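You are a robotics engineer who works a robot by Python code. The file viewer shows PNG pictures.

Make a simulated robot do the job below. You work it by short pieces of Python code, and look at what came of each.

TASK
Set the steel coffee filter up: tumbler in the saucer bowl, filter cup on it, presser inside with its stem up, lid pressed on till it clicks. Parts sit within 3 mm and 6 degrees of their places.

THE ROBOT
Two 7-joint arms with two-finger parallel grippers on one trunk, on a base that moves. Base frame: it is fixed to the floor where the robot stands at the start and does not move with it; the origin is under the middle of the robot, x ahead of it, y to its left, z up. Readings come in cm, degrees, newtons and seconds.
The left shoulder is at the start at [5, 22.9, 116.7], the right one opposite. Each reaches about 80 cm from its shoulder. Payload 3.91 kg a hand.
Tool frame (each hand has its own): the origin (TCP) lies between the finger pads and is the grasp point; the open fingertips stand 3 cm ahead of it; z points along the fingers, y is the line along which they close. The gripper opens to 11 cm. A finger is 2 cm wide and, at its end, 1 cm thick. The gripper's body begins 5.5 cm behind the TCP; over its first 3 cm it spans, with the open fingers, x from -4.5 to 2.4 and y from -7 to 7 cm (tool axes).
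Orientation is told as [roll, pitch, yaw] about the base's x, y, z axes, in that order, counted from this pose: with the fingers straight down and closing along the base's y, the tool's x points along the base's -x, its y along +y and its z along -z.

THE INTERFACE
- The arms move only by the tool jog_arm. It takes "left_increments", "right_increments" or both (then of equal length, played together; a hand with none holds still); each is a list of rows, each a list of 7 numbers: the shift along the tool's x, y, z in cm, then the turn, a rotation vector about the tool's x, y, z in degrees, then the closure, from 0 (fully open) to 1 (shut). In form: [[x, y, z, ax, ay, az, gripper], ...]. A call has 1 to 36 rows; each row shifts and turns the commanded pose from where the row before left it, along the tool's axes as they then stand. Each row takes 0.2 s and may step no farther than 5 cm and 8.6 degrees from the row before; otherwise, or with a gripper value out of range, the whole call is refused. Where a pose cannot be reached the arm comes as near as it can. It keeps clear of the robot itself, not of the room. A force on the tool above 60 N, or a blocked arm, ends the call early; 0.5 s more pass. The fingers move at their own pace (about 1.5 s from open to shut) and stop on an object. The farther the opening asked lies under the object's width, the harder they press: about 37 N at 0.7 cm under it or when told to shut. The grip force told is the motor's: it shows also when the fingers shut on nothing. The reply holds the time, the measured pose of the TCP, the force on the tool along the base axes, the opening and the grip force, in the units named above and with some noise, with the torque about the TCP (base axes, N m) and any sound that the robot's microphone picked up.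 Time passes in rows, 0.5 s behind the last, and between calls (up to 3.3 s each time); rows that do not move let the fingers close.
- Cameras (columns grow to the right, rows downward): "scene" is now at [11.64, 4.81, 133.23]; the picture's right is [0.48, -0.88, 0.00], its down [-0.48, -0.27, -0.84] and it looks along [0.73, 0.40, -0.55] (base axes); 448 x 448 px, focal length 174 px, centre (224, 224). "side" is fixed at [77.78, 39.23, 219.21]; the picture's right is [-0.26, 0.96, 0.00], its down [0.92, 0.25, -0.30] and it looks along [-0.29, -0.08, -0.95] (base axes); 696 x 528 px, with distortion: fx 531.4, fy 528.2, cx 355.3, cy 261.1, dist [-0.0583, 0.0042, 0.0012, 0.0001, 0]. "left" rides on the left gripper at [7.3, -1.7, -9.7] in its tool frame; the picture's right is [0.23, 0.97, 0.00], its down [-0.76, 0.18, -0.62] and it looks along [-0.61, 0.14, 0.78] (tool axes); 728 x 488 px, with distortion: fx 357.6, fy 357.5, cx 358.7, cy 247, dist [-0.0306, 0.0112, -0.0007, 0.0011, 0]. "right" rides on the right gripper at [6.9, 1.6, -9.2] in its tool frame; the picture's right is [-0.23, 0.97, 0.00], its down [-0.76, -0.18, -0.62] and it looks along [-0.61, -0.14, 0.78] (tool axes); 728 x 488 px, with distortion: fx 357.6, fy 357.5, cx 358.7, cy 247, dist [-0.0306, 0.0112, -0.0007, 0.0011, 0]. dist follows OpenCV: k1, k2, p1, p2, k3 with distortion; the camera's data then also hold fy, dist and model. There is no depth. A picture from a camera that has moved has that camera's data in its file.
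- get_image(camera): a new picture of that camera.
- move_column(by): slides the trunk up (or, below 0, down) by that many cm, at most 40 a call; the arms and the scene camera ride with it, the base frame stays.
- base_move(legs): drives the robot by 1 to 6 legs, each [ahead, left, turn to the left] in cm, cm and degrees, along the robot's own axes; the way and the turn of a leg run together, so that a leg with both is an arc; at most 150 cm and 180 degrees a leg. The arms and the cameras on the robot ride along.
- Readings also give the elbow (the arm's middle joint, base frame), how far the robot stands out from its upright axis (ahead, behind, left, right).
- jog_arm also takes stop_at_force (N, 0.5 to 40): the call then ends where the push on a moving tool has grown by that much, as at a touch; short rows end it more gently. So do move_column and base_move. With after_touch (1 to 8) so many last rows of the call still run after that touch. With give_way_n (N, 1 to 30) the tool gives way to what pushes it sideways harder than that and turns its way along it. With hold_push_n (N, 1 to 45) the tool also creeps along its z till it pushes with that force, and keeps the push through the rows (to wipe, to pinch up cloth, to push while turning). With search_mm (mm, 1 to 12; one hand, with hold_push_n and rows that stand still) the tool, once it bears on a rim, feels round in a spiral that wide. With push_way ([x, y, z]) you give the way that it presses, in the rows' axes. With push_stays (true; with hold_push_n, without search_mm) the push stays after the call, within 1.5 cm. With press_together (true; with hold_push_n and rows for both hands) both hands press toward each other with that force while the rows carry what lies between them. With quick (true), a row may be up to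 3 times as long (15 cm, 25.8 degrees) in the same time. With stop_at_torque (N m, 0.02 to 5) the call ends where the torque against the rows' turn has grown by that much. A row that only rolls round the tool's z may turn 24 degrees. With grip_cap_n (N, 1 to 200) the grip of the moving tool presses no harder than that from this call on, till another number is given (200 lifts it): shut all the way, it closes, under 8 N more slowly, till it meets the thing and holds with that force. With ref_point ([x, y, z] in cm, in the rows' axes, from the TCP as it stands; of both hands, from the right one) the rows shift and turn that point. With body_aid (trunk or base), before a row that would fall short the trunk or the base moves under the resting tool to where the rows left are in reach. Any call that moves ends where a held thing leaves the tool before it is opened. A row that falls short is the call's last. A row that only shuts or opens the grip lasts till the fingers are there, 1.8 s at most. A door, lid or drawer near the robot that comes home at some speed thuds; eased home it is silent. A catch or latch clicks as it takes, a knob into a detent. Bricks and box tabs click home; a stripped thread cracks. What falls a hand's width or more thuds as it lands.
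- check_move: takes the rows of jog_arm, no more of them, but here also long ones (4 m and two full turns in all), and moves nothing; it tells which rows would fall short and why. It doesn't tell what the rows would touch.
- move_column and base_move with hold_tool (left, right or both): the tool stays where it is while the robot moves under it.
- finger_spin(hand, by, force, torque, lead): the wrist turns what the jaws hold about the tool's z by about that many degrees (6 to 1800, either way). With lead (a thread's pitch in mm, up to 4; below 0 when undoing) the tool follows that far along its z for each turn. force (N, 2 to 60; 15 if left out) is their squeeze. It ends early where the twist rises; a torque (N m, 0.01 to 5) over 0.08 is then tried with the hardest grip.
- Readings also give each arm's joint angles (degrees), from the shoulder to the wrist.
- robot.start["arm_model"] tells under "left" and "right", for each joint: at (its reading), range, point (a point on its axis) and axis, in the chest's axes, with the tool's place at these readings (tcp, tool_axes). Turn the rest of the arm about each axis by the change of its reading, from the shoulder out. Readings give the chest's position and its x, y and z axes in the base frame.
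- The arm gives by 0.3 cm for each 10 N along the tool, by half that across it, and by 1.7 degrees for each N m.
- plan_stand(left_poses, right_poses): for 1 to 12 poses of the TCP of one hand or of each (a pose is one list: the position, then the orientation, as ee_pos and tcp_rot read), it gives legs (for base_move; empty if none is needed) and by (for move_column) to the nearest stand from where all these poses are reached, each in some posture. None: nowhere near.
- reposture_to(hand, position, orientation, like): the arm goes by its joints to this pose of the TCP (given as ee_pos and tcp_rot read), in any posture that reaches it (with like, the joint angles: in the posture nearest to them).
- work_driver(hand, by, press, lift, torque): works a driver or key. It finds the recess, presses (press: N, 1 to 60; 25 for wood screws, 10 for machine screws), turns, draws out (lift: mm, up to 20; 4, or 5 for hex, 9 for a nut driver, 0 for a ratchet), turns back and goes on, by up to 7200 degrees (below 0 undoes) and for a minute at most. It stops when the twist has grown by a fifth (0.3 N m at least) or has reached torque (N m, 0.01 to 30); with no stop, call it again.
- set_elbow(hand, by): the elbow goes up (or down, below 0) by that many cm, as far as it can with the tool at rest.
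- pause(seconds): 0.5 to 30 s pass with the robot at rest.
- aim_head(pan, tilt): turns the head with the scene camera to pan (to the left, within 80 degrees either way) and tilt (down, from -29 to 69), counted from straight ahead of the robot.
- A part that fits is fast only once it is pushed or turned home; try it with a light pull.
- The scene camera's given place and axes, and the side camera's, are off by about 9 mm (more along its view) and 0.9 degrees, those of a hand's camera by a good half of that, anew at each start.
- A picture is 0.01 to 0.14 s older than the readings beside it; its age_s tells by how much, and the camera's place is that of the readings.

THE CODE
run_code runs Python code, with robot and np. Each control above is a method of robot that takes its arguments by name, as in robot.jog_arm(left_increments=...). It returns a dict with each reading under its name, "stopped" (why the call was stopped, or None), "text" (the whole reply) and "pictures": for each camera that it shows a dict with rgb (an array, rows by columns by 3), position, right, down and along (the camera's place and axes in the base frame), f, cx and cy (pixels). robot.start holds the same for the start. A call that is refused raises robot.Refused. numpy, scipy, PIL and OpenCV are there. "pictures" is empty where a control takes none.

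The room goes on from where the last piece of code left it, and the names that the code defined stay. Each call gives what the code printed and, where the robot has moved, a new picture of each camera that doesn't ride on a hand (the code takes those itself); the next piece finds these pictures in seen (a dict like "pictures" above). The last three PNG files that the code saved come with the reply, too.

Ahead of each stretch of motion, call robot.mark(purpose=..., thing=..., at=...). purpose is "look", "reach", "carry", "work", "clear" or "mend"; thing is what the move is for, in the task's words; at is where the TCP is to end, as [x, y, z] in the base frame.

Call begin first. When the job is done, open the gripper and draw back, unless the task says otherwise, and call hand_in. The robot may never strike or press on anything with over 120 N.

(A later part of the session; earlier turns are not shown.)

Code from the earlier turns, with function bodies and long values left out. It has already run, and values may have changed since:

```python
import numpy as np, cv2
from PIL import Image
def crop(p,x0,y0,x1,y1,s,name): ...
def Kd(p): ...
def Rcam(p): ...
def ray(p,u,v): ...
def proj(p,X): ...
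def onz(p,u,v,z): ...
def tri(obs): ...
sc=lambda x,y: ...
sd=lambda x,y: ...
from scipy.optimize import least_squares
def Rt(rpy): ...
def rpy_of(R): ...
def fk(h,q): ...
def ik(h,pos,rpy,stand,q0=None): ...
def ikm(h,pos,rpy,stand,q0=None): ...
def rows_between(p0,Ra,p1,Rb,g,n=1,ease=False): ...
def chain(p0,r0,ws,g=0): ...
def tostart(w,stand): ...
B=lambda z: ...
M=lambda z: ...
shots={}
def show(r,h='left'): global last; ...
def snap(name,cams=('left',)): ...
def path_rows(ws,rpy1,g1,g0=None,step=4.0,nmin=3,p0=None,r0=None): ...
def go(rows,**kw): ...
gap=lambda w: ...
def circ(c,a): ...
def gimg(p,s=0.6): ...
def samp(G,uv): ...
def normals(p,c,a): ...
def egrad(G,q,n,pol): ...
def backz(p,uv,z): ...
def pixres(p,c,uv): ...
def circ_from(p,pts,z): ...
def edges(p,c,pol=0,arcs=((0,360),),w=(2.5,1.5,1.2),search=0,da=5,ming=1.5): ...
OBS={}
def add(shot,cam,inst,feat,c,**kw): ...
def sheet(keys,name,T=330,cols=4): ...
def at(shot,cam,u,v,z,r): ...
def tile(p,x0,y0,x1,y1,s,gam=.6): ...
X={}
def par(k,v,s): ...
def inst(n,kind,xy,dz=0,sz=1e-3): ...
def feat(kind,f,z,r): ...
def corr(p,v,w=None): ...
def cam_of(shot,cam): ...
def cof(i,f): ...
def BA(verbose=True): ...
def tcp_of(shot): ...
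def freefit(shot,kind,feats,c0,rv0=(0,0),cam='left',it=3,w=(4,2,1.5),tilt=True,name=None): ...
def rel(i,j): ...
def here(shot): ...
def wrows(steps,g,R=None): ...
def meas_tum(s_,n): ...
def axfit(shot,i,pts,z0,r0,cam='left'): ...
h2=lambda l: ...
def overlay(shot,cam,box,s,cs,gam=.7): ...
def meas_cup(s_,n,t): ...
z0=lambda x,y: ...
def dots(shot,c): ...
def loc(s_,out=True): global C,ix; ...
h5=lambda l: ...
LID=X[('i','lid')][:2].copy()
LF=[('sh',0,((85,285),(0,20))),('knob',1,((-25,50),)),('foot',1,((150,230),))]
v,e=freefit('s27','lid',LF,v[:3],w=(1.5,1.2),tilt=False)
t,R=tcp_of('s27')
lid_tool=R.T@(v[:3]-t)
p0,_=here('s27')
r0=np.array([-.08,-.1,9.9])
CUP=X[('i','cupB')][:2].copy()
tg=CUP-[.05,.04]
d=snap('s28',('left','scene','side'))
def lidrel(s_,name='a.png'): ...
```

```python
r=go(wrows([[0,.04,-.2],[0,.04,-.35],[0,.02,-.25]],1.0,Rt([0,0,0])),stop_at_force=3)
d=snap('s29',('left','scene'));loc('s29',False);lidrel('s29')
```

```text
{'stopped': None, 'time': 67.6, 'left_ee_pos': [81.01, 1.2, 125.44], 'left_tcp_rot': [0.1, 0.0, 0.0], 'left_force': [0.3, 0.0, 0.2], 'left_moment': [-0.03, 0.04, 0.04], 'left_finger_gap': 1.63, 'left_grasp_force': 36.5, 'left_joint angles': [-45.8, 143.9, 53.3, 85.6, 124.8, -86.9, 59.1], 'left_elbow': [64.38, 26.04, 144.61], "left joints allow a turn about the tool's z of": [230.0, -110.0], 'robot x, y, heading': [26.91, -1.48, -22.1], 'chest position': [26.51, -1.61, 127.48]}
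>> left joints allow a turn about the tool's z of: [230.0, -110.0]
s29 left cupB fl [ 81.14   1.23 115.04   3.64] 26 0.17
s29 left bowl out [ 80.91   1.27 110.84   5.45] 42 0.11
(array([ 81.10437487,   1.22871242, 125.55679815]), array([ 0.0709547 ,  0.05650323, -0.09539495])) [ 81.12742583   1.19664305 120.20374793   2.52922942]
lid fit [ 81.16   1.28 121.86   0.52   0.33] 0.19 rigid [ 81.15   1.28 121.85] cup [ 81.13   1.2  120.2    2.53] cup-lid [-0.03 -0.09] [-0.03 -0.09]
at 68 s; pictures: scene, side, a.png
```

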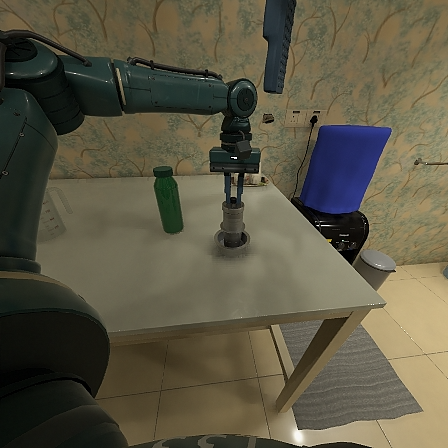

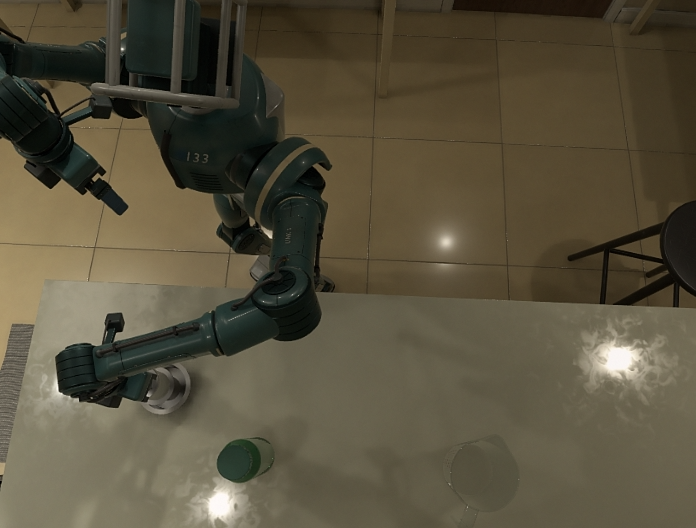

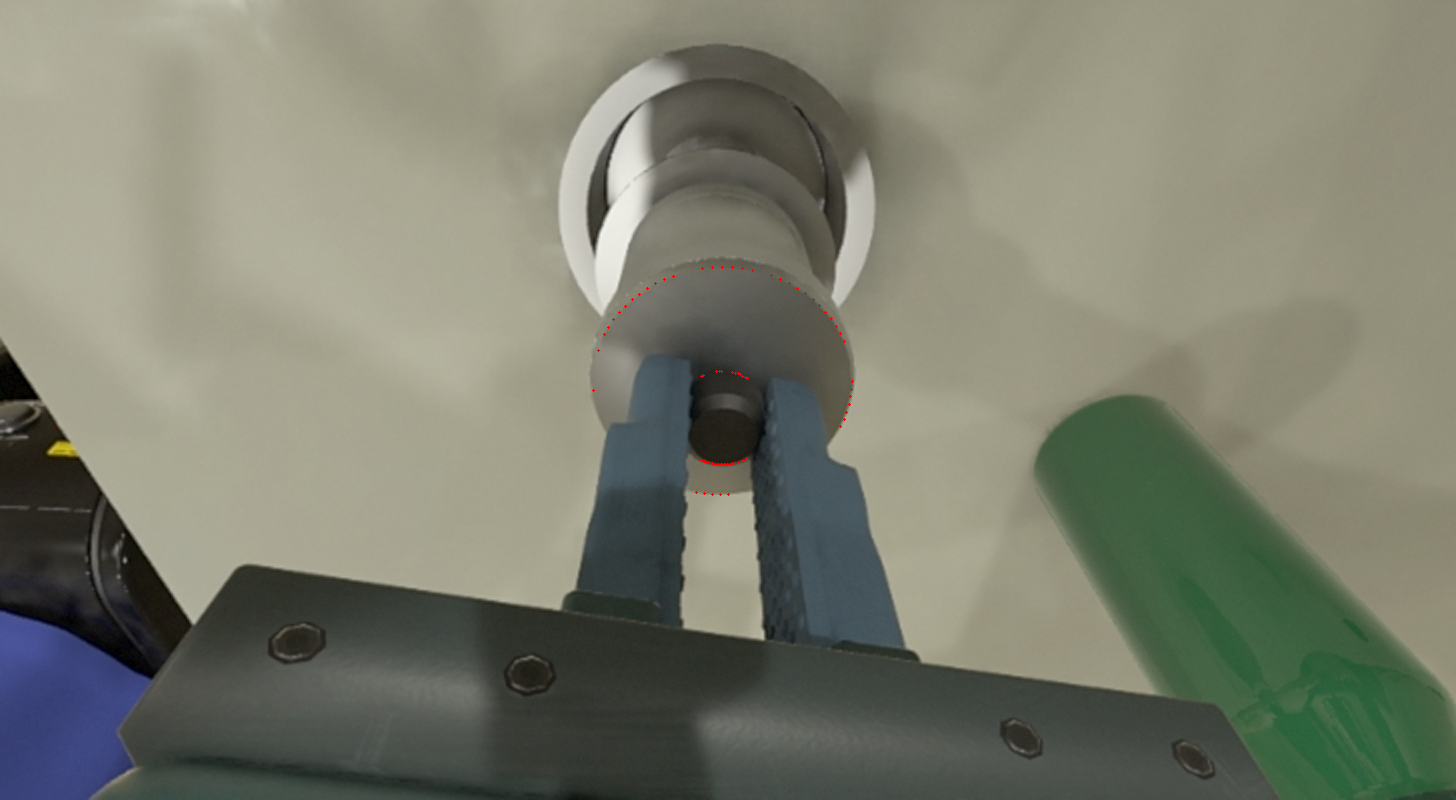

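```python
r=go(wrows([[-.02,-.04,-.1],[-.01,-.02,-.13]]+[[0,0,-.13]]*13,1.0,Rt([0,0,0])),stop_at_force=5)
d=snap('s30',('left','scene'));loc('s30',False);lidrel('s30')
Image.fromarray(tile(d['scene'],200,170,270,265,8)).save('b.png')
```

```text
{'stopped': "stopped in row 13 (left hand): the force on the tool changed by as much as was asked; the commanded pose now lies on the row's line, as far along as the tool got", 'time': 70.8, 'left_ee_pos': [81.1, 1.08, 124.01], 'left_tcp_rot': [0.0, 0.0, 0.0], 'left_force': [0.5, 0.2, 0.9], 'left_moment': [0.01, -0.03, -0.04], 'left_finger_gap': 1.63, 'left_grasp_force': 36.5, 'left_joint angles': [-46.5, 143.6, 52.7, 87.0, 124.1, -85.0, 59.8], 'left_elbow': [64.62, 26.2, 144.49], "left joints allow a turn about the tool's z of": [240.0, -110.0], 'robot x, y, heading': [26.91, -1.48, -22.1], 'chest position': [26.5, -1.61, 127.48]}
>> left joints allow a turn about the tool's z of: [240.0, -110.0]
>> stopped in row 13 (left hand): the force on the tool changed by as much as was asked; the commanded pose now lies on the row's line, as far along as the tool got
s30 left cupB fl [ 81.07   1.23 115.04   3.61] 28 0.23
s30 left bowl out [ 81.     1.3  110.83   5.43] 42 0.1
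(array([ 81.03814185,   1.15498935, 124.18899595]), array([-0.05924319, -0.00986734, -0.2283209 ])) [ 81.11838856   1.19620963 120.20839732   2.52896389]
lid fit [ 81.1    1.2  120.49   0.47   0.39] 0.12 rigid [ 81.09   1.2  120.48] cup [ 81.12   1.2  120.21   2.53] cup-lid [ 0.02 -0.  ] [ 0.03 -0.  ]
at 71 s; pictures: scene, side, a.png, b.png
```

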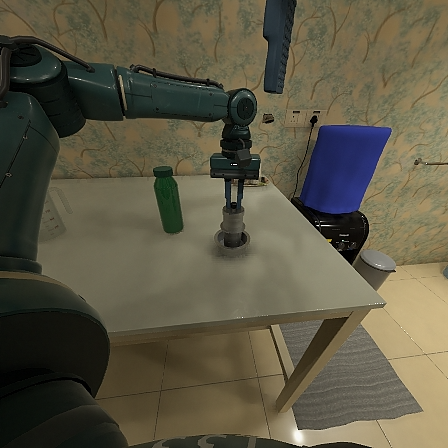

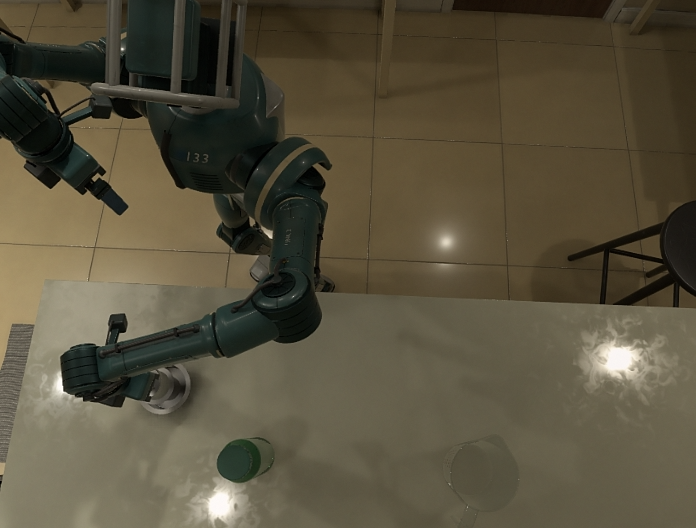

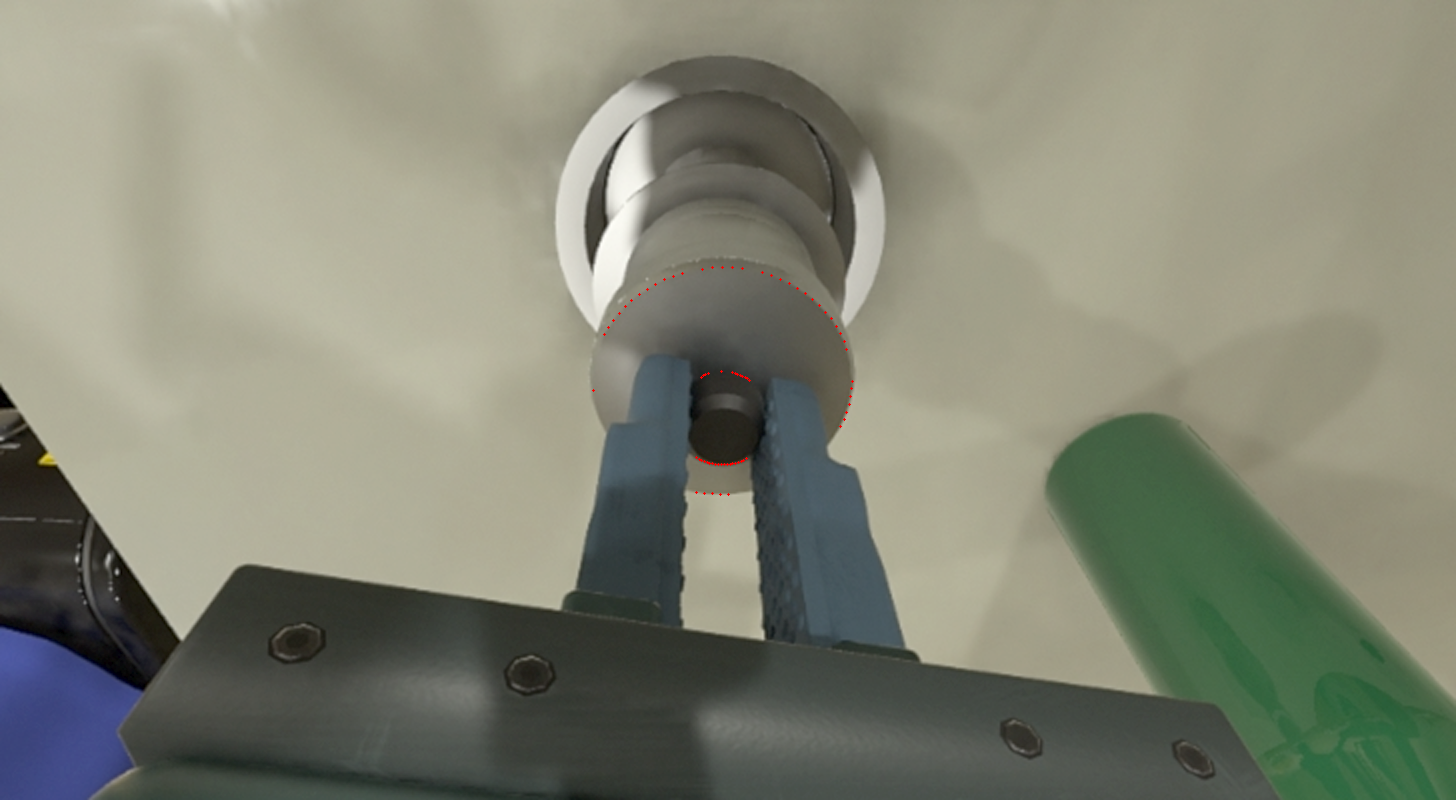

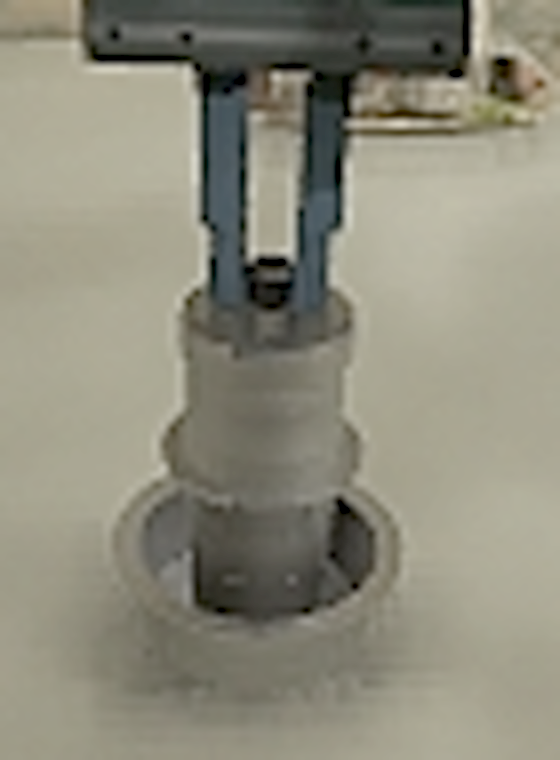

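```python
robot.mark(purpose='work',thing='lid',at=[81.05,1.15,124.0])
r=go(wrows([[0,0,-.12]]*12,1.0,Rt([0,0,0])),stop_at_force=25)
print(r['text'])
d=snap('s31',('left','scene'));loc('s31',False);lidrel('s31')
Image.fromarray(tile(d['scene'],200,170,270,265,8)).save('b.png')
```

```text
{'stopped': None, 'time': 73.4, 'left_ee_pos': [80.95, 1.13, 123.91], 'left_tcp_rot': [-0.1, -0.5, -0.2], 'left_force': [0.9, 0.1, 22.5], 'left_moment': [0.16, 0.06, 0.0], 'left_finger_gap': 1.63, 'left_grasp_force': 37.5, 'left_joint angles': [-46.6, 143.4, 52.5, 87.5, 123.7, -84.3, 59.9], 'left_elbow': [64.51, 26.3, 144.65], "left joints allow a turn about the tool's z of": [240.0, -110.0], 'robot x, y, heading': [26.91, -1.48, -22.1], 'chest position': [26.34, -1.56, 127.75]}
>> left joints allow a turn about the tool's z of: [240.0, -110.0]
>> heard: snap
time: 73.4
left_ee_pos: [80.95, 1.13, 123.91]
left_tcp_rot: [-0.1, -0.5, -0.2]
left_force: [0.9, 0.1, 22.5]
left_moment: [0.16, 0.06, 0.0]
left_finger_gap: 1.63
left_grasp_force: 37.5
left_joint angles: [-46.6, 143.4, 52.5, 87.5, 123.7, -84.3, 59.9]
left_elbow: [64.51, 26.3, 144.65]
right_ee_pos: [54.28, -8.69, 147.05]
right_tcp_rot: [0.1, 0.0, -22.3]
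right_force: [-0.8, 0.8, 0.2]
right_moment: [0.0, -0.02, -0.03]
right_finger_gap: 10.99
right_grasp_force: 0.0
right_joint angles: [140.4, 2.4, -77.7, 69.5, -42.9, 115.1, -95.9]
right_elbow: [40.58, -31.45, 151.87]
left joints allow a turn about the tool's z of: [240.0, -110.0]
trunk travel left (down, up): [-49.6, 0.7]
robot x, y, heading: [26.91, -1.48, -22.1]
stands out: [54.0, 29.5, 47.5, 29.5]
chest position: [26.34, -1.56, 127.75]
chest axes: [[0.9256, -0.3786, 0.0017], [0.3786, 0.9256, 0.0007], [-0.0018, 0.0, 1.0]]
head pan, tilt: [28.9, 33.4]
heard: snap
s31 left cupB fl [ 80.89   1.19 115.04   3.6 ] 27 0.21
s31 left bowl out [ 80.84   1.27 110.83   5.41] 42 0.1
(array([ 81.00231779,   1.19581481, 123.99553196]), array([-0.24363699, -0.3705336 , -0.24041133])) [ 81.10222      1.19413155 120.20752571   2.52863726]
lid fit [ 81.09   1.23 120.29   0.21  -0.03] 0.19 rigid [ 81.08   1.23 120.29] cup [ 81.1    1.19 120.21   2.53] cup-lid [ 0.02 -0.03] [ 0.02 -0.03]
at 73 s; pictures: scene, side, a.png, b.png
```

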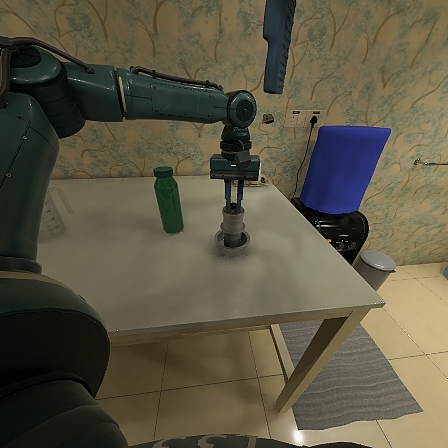

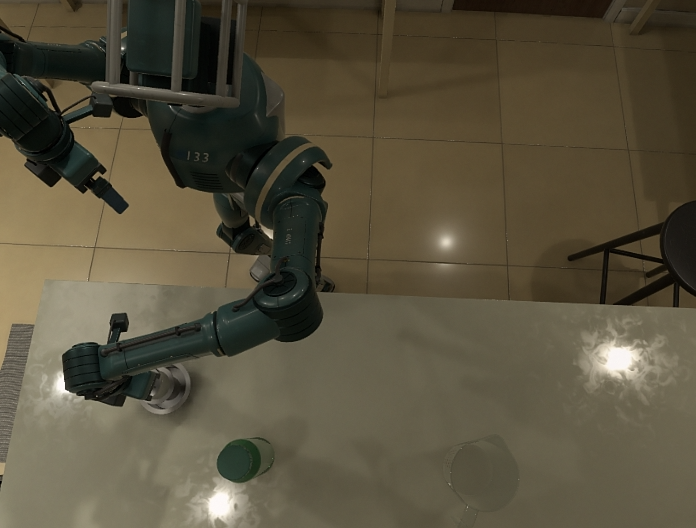

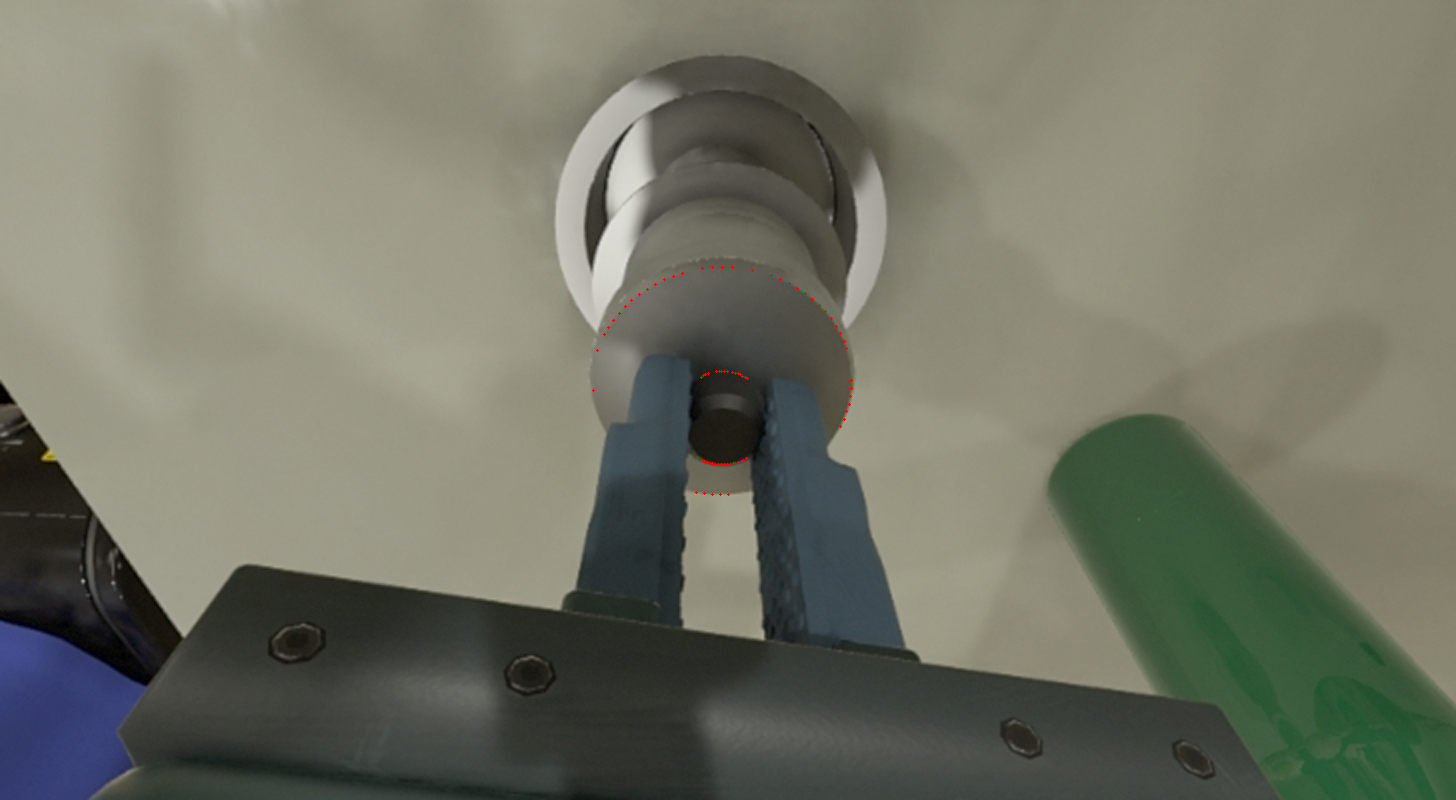

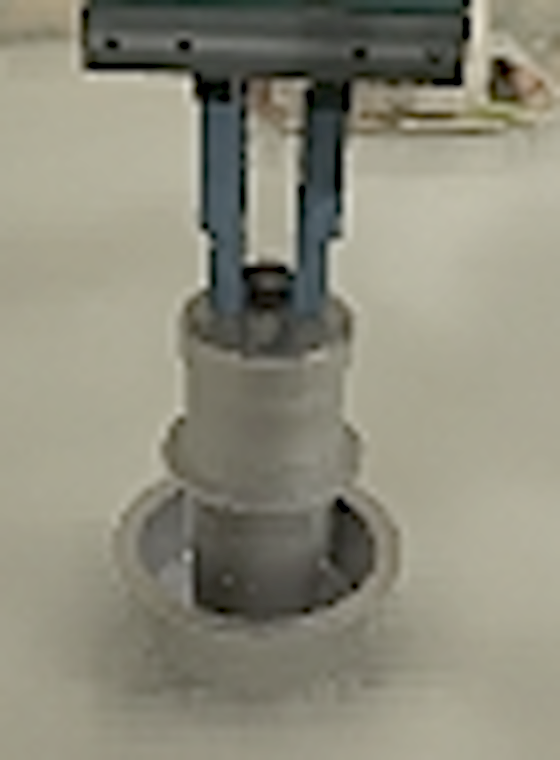

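```python
for s_ in ('s30','s31'): OBS.pop((s_,'left','cupB','fl'))
robot.mark(purpose='work',thing='lid',at=[81.0,1.15,124.3])
r=go(wrows([[0,0,.3],[0,0,.35],[0,0,.3],[0,0,.25],[0,0,.2],[0,0,.15],[0,0,.1],[0,0,0],[0,0,0]],1.0,Rt([0,0,0])))
d=snap('s32',('left','scene'))
def toolfit(s_):
    t,R=tcp_of(s_);out={}
    v,e=freefit(s_,'cup',[('fl',0,((95,258),))],t+R@(lid_tool+[0,0,5.35]),w=(2.5,1.5,1.2),tilt=False);out['flange']=(v[:3]-t).round(2)
    v,e=freefit(s_,'bowl',[('out',0,((72,278),))],cof('bowl','out')[:3],w=(2.5,1.5,1.2),tilt=False);out['bowl']=(v[:3]-t).round(2)
    print(s_,t.round(2),out)
for s_ in ('s29','s30','s31','s32'): toolfit(s_)
Image.fromarray(np.hstack([tile(shots[s_]['left'],270,15,450,200,4) for s_ in('s31','s32')])).save('a.png')
Image.fromarray(np.hstack([tile(shots[s_]['scene'],212,195,256,256,10) for s_ in('s30','s31','s32')])).save('b.png')
```

```text
{'stopped': None, 'time': 75.3, 'left_ee_pos': [81.02, 1.19, 124.4], 'left_tcp_rot': [0.1, 0.2, -0.1], 'left_force': [0.5, 0.7, -2.0], 'left_mean force': [0.19, 0.28, -1.04], 'left_moment': [0.03, -0.01, 0.0], 'left_finger_gap': 1.63, 'left_grasp_force': 37.3, 'left_joint angles': [-46.2, 143.6, 52.5, 86.8, 124.4, -85.3, 59.5], 'left_elbow': [64.32, 26.08, 144.78], "left joints allow a turn about the tool's z of": [240.0, -110.0], 'robot x, y, heading': [26.91, -1.48, -22.1], 'chest position': [26.67, -1.6, 127.62]}
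>> left joints allow a turn about the tool's z of: [240.0, -110.0]
s29 [ 81.09   1.23 125.55] {'flange': array([ 0.26,  0.17, -9.76]), 'bowl': array([ -0.2 ,  -0.  , -14.62])}
s30 [ 81.03   1.15 124.18] {'flange': array([ 0.01,  0.03, -9.08]), 'bowl': array([ -0.08,   0.09, -13.27])}
s31 [ 81.    1.2 124. ] {'flange': array([ 0.01, -0.01, -8.91]), 'bowl': array([ -0.03,   0.06, -13.12])}
s32 [ 81.05   1.31 124.37] {'flange': array([-0.04,  0.05, -8.94]), 'bowl': array([ -0.12,  -0.01, -13.5 ])}
at 75 s; pictures: scene, side, a.png, b.png
```

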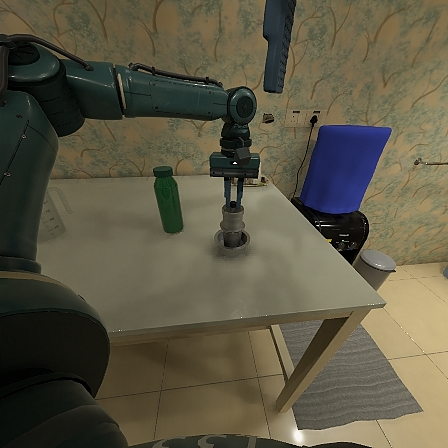

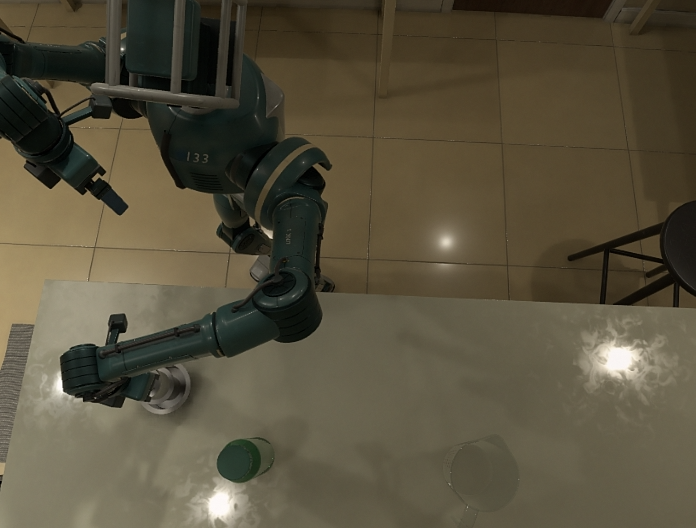

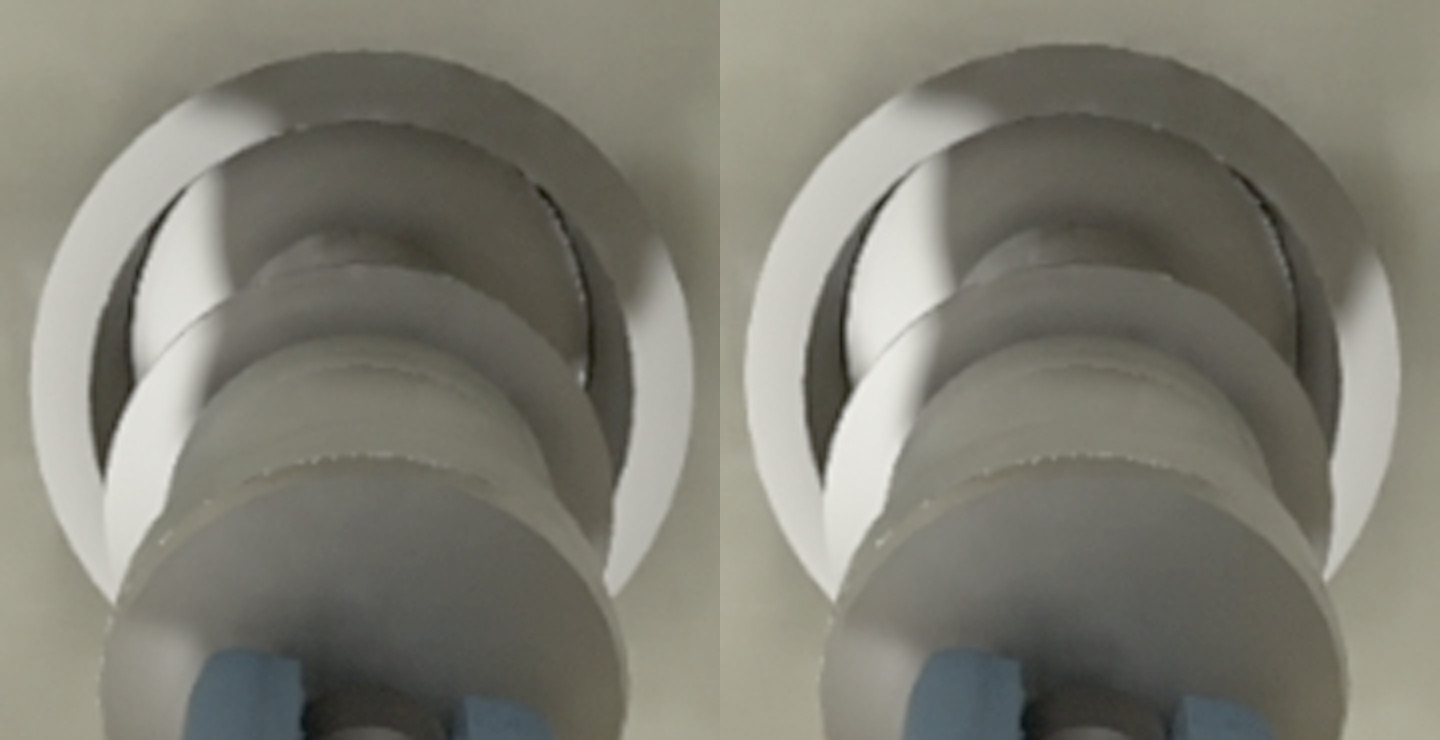

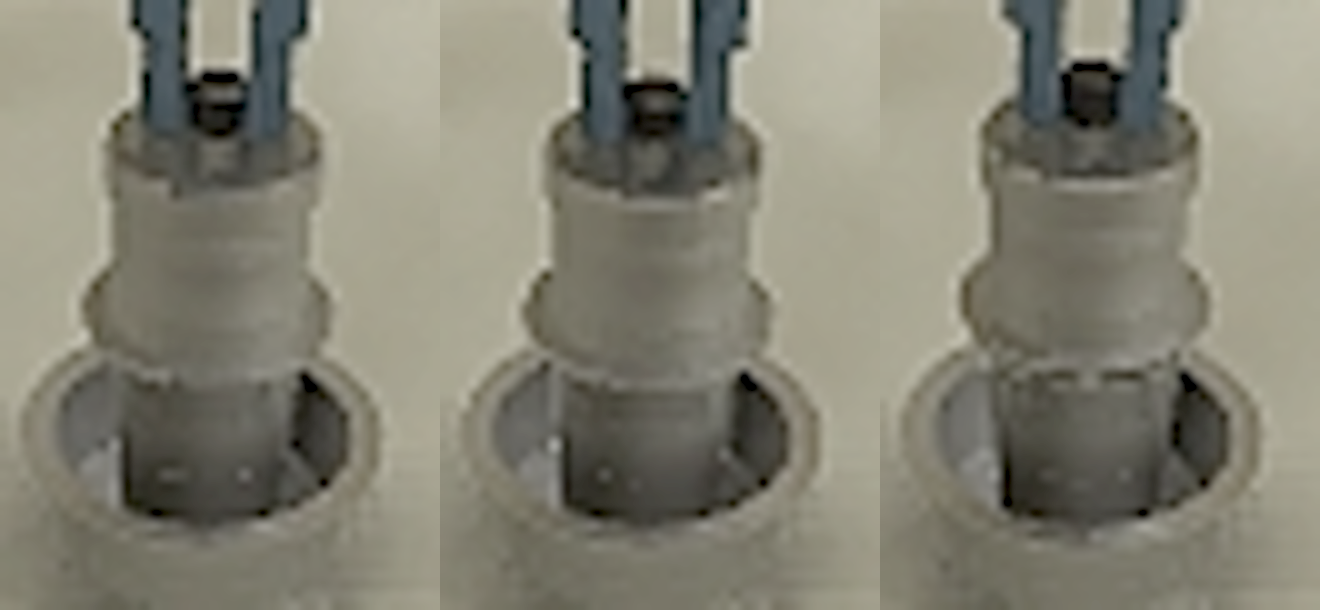

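```python
robot.mark(purpose='work',thing='lid',at=[81.05,1.2,124.0])
r=go(wrows([[0,-.04,-.1],[0,-.02,-.1]]+[[0,0,-.1]]*8,1.0,Rt([0,0,0])),stop_at_force=5)
d=snap('s33',('left','scene'));toolfit('s33')
Image.fromarray(np.hstack([tile(shots[s_]['scene'],212,195,256,256,10) for s_ in('s31','s32','s33')])).save('b.png')
```

```text
{'stopped': "stopped in row 8 (left hand): the force on the tool changed by as much as was asked; the commanded pose now lies on the row's line, as far along as the tool got", 'time': 77.5, 'left_ee_pos': [81.12, 1.09, 123.91], 'left_tcp_rot': [0.1, 0.1, -0.1], 'left_force': [1.0, 0.6, 0.2], 'left_moment': [0.04, -0.01, -0.01], 'left_finger_gap': 1.63, 'left_grasp_force': 37.2, 'left_joint angles': [-46.4, 143.6, 52.3, 87.2, 124.3, -84.8, 59.7], 'left_elbow': [64.44, 26.28, 144.4], "left joints allow a turn about the tool's z of": [240.0, -110.0], 'robot x, y, heading': [26.91, -1.48, -22.1], 'chest position': [26.65, -1.6, 127.61]}
>> left joints allow a turn about the tool's z of: [240.0, -110.0]
>> stopped in row 8 (left hand): the force on the tool changed by as much as was asked; the commanded pose now lies on the row's line, as far along as the tool got
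s33 [ 81.11   1.15 123.93] {'flange': array([-0.02,  0.03, -8.95]), 'bowl': array([ -0.08,   0.05, -13.13])}
at 77 s; pictures: scene, side, b.png
```

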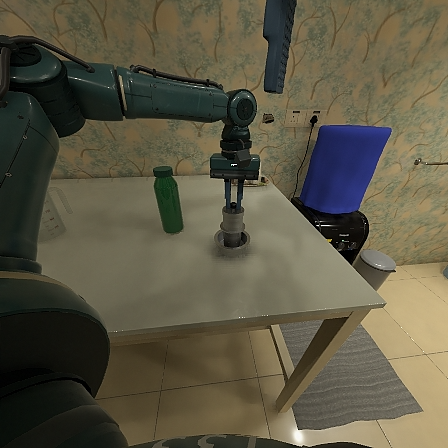

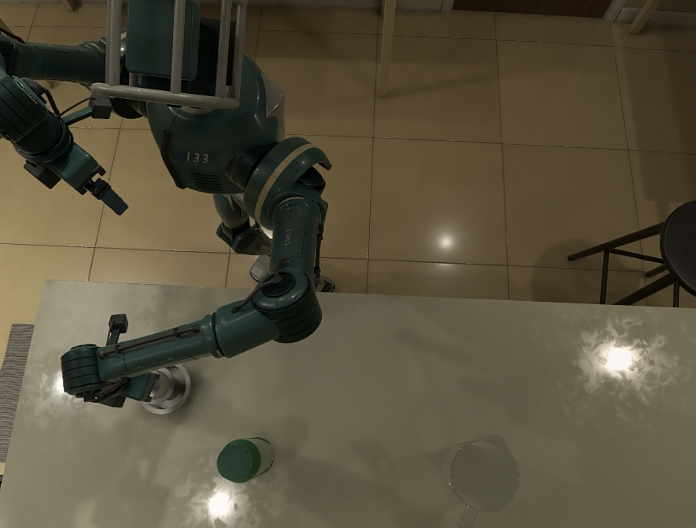

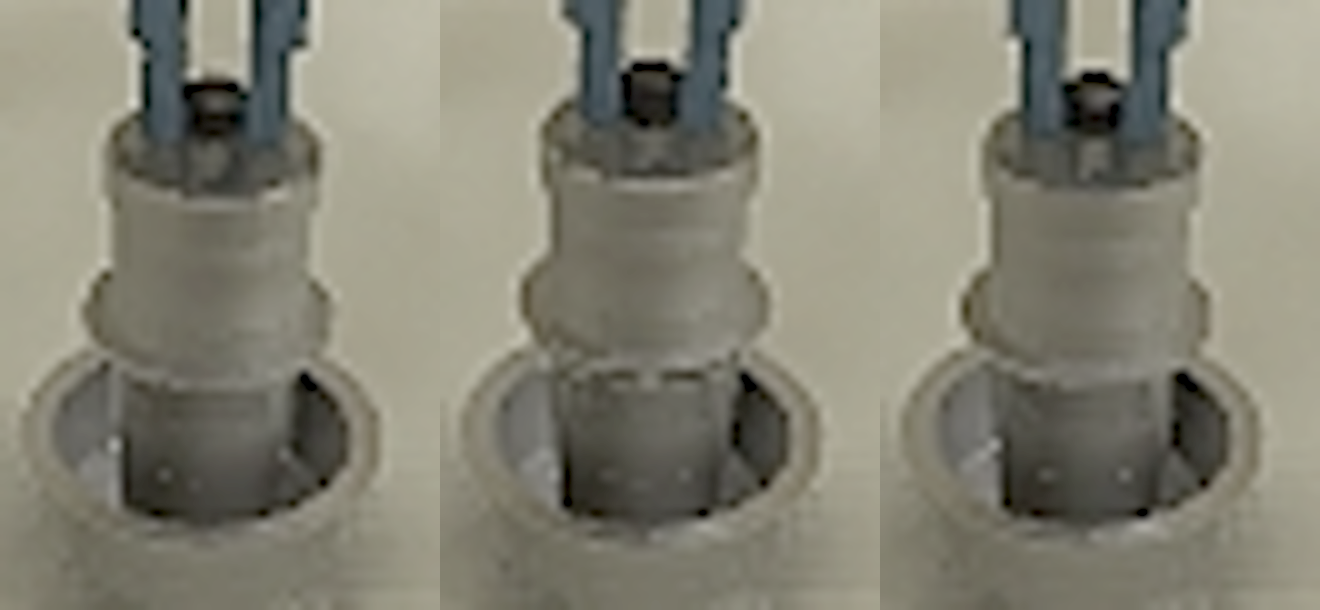

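```python
robot.mark(purpose='clear',thing='lid',at=[73,17,135])
r=go([[0,0,0,0,0,0,gap(4.5)]])
d=snap('s34',('left',));toolfit('s34')
p0,_=here('s34')
r=go(path_rows([[81.0,1.3,128],[78.5,7,132.5],[73,17,135]],None,lambda f:np.interp(f,[0,.1,.8,1],[gap(4.5),gap(4.5),0,0]),step=3.5,p0=p0,r0=[0,0,0]))
d=snap('s35',('left','scene','side'))
Image.fromarray(tile(d['left'],0,0,400,320,3,.7)).save('a.png')
Image.fromarray(np.hstack([tile(d['scene'],200,195,265,260,10),tile(d['side'],125,352,190,417,10)])).save('b.png')
```

```text
{'stopped': None, 'time': 78.2, 'left_ee_pos': [81.11, 1.08, 123.91], 'left_tcp_rot': [0.1, 0.1, -0.1], 'left_force': [0.5, -0.4, -0.6], 'left_mean force': [0.11, 0.16, -0.03], 'left_moment': [0.0, 0.01, 0.01], 'left_finger_gap': 4.53, 'left_grasp_force': 0.0, 'left_joint angles': [-46.4, 143.6, 52.3, 87.2, 124.2, -84.8, 59.7], 'left_elbow': [64.44, 26.28, 144.4], "left joints allow a turn about the tool's z of": [240.0, -110.0], 'robot x, y, heading': [26.91, -1.48, -22.1], 'chest position': [26.66, -1.6, 127.62]}
>> left joints allow a turn about the tool's z of: [240.0, -110.0]
s34 [ 81.1    1.14 123.94] {'flange': array([-0.03,  0.04, -8.92]), 'bowl': array([ -0.07,   0.05, -13.13])}
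{'stopped': None, 'time': 80.7, 'left_ee_pos': [72.92, 17.06, 134.79], 'left_tcp_rot': [0.0, -0.2, -0.2], 'left_force': [0.3, 0.1, -0.3], 'left_moment': [0.0, 0.0, 0.01], 'left_finger_gap': 10.99, 'left_grasp_force': 0.0, 'left_joint angles': [-14.5, 121.9, 43.0, 100.5, 126.4, -106.0, 54.0], 'left_elbow': [55.02, 39.63, 144.3], "left joints allow a turn about the tool's z of": [230.0, -130.0], 'robot x, y, heading': [26.91, -1.48, -22.1], 'chest position': [26.7, -1.68, 127.71]}
>> left joints allow a turn about the tool's z of: [230.0, -130.0]
at 81 s; pictures: scene, side, a.png, b.png
```

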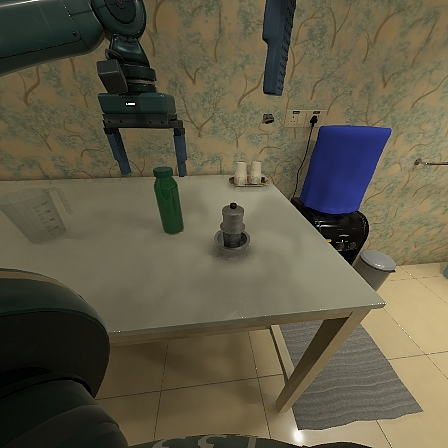

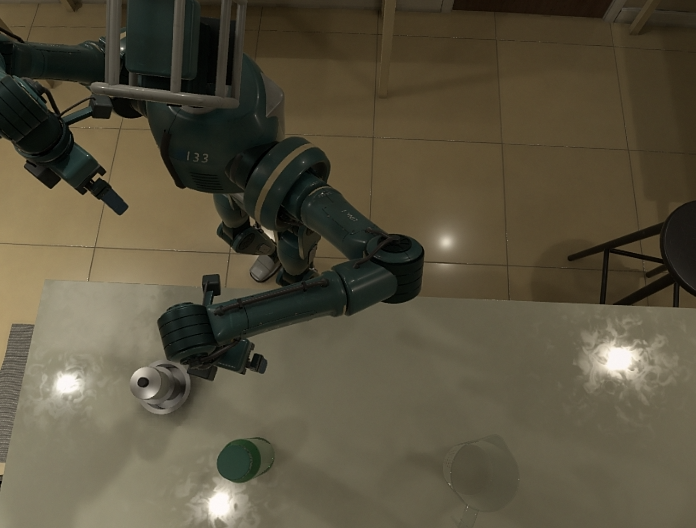

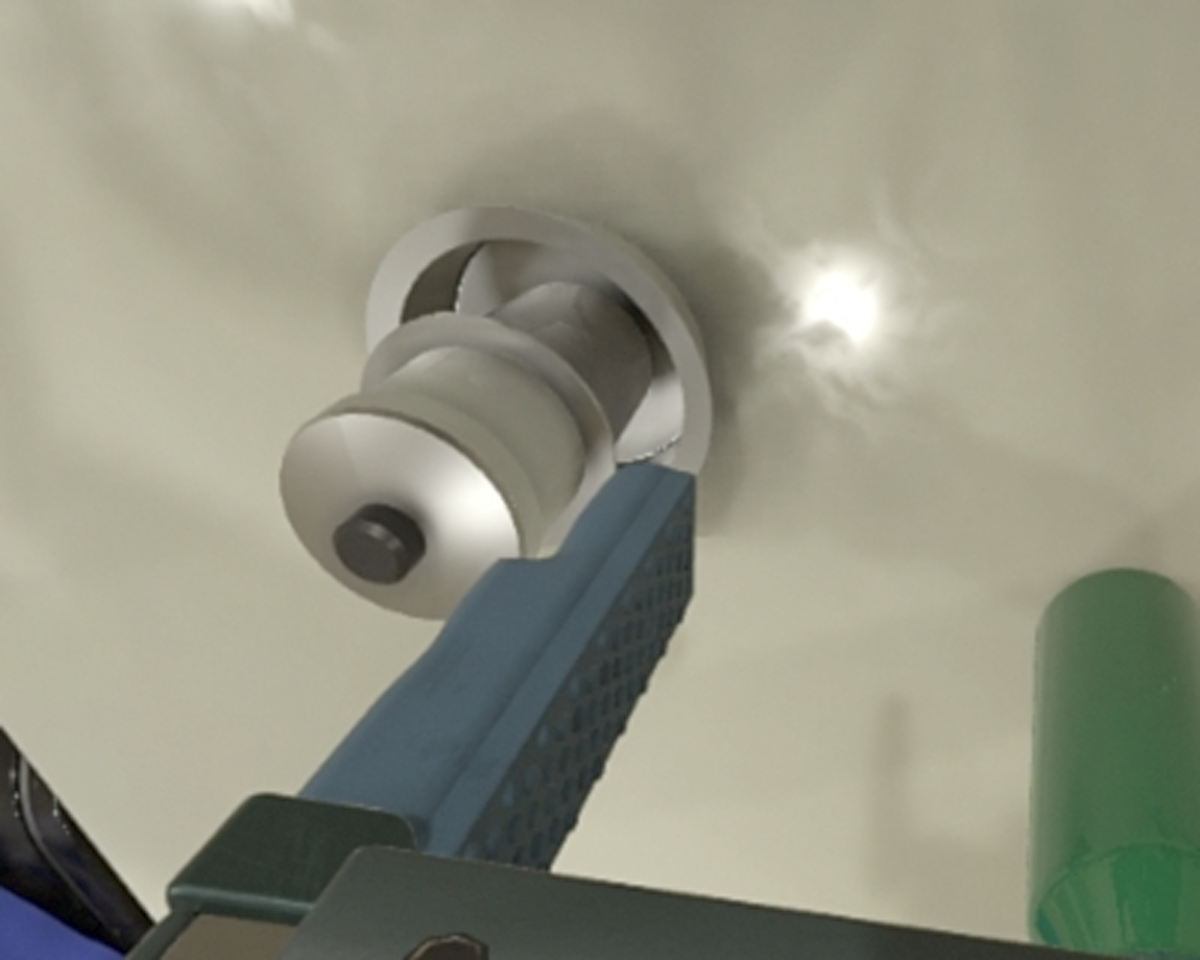

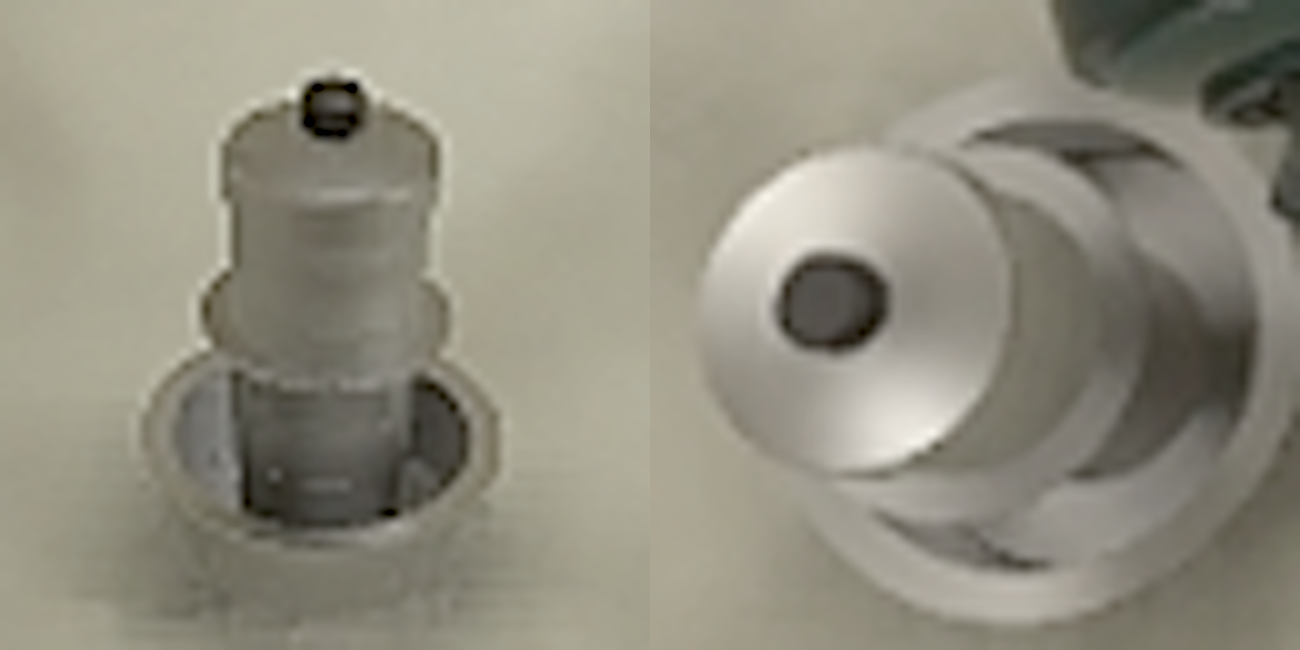

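```python
inst('cupF','cup',[81.05,1.2],7.03,.3);inst('lidF','lid',[81.05,1.2],12.1,.3);inst('bowlF','bowl',[80.93,1.22])
kw=dict(search=1.5,w=(1.5,1.2),corr=True,ming=1)
add('s34','left','cupF','fl',cof('cupF','fl'),arcs=((95,258),),**kw)
add('s34','left','bowlF','out',cof('bowlF','out'),arcs=((72,278),),**kw)
add('s34','left','lidF','knob',cof('lidF','knob'),pol=1,arcs=((-80,90),),**kw)
add('s35','left','cupF','fl',cof('cupF','fl'),arcs=((100,250),),**kw)
add('s35','left','bowlF','out',cof('bowlF','out'),arcs=((65,100),(190,290)),**kw)
add('s35','left','bowlF','in',cof('bowlF','in'),arcs=((65,275),),**kw)
add('s35','left','lidF','sh',cof('lidF','sh'),arcs=((90,360),),**kw)
add('s35','side','lidF','sh',cof('lidF','sh'),pol=-1,**kw)
add('s35','side','bowlF','out',cof('bowlF','out'),arcs=((-35,110),),**kw)
C,ix=BA(False);rel('cupF','bowlF');rel('lidF','cupF');rel('bowlF','bowl')
print('lid tilt',freefit('s35','lid',[('sh',0,((90,360),))],cof('lidF','sh')[:3],w=(1.5,1.2))[0].round(2))
h3=lambda l:(np.array(l,float)+.5)/3-.5
pts=h3([[550,282],[600,290],[635,318],[651,360],[647,392]]);p=cam_of('s35','left')
zb,rb=axfit('s6','tum6',h2([[718,218],[670,231],[641,261],[765,230],[797,266]]),112.7,2.2)[0];print(zb,rb)
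zb=zb-X[('i','tum6')][2]+.36
s=least_squares(lambda v:pixres(p,[*v,zb,rb],pts),[81,1.2]);print('tumbler foot - bowl',(s.x-X[('i','bowlF')][:2]).round(2))
```

```text
s34 left cupF fl [ 81.07   1.18 115.02   3.6 ] 29 0.23
s34 left bowlF out [ 81.02   1.18 110.83   5.4 ] 41 0.11
s34 left lidF knob [ 81.12   1.2  121.77   0.92] 32 0.16
s35 left cupF fl [ 80.97   1.42 115.02   3.65] 25 0.15
s35 left bowlF out [ 80.91   1.31 110.83   5.39] 23 0.06
s35 left bowlF in [ 80.92   1.3  110.71   4.47] 37 0.1
s35 left lidF sh [ 81.02   1.27 120.27   2.9 ] 51 0.06
s35 side lidF sh [ 80.96   1.16 120.27   2.88] 56 0.08
s35 side bowlF out [ 80.86   1.17 110.83   5.45] 29 0.07
cupF - bowlF [0.103 0.019] +- [0.024 0.015] [81.04  1.23  6.88] [80.94  1.21 -0.  ]
lidF - cupF [-0.034 -0.014] +- [0.027 0.015] [81.01  1.21 12.15] [81.04  1.23  6.88]
bowlF - bowl [ 0.014 -0.03 ] +- [0.031 0.03 ] [80.94  1.21 -0.  ] [80.92  1.24  0.  ]
lid tilt [ 81.08   1.14 120.22   0.15   0.13]
112.75 2.43
tumbler foot - bowl [0.02 0.07]
at 81 s; pictures: none, as the robot has not moved
```

Request:
hand_in()

```text
Handed in.
```

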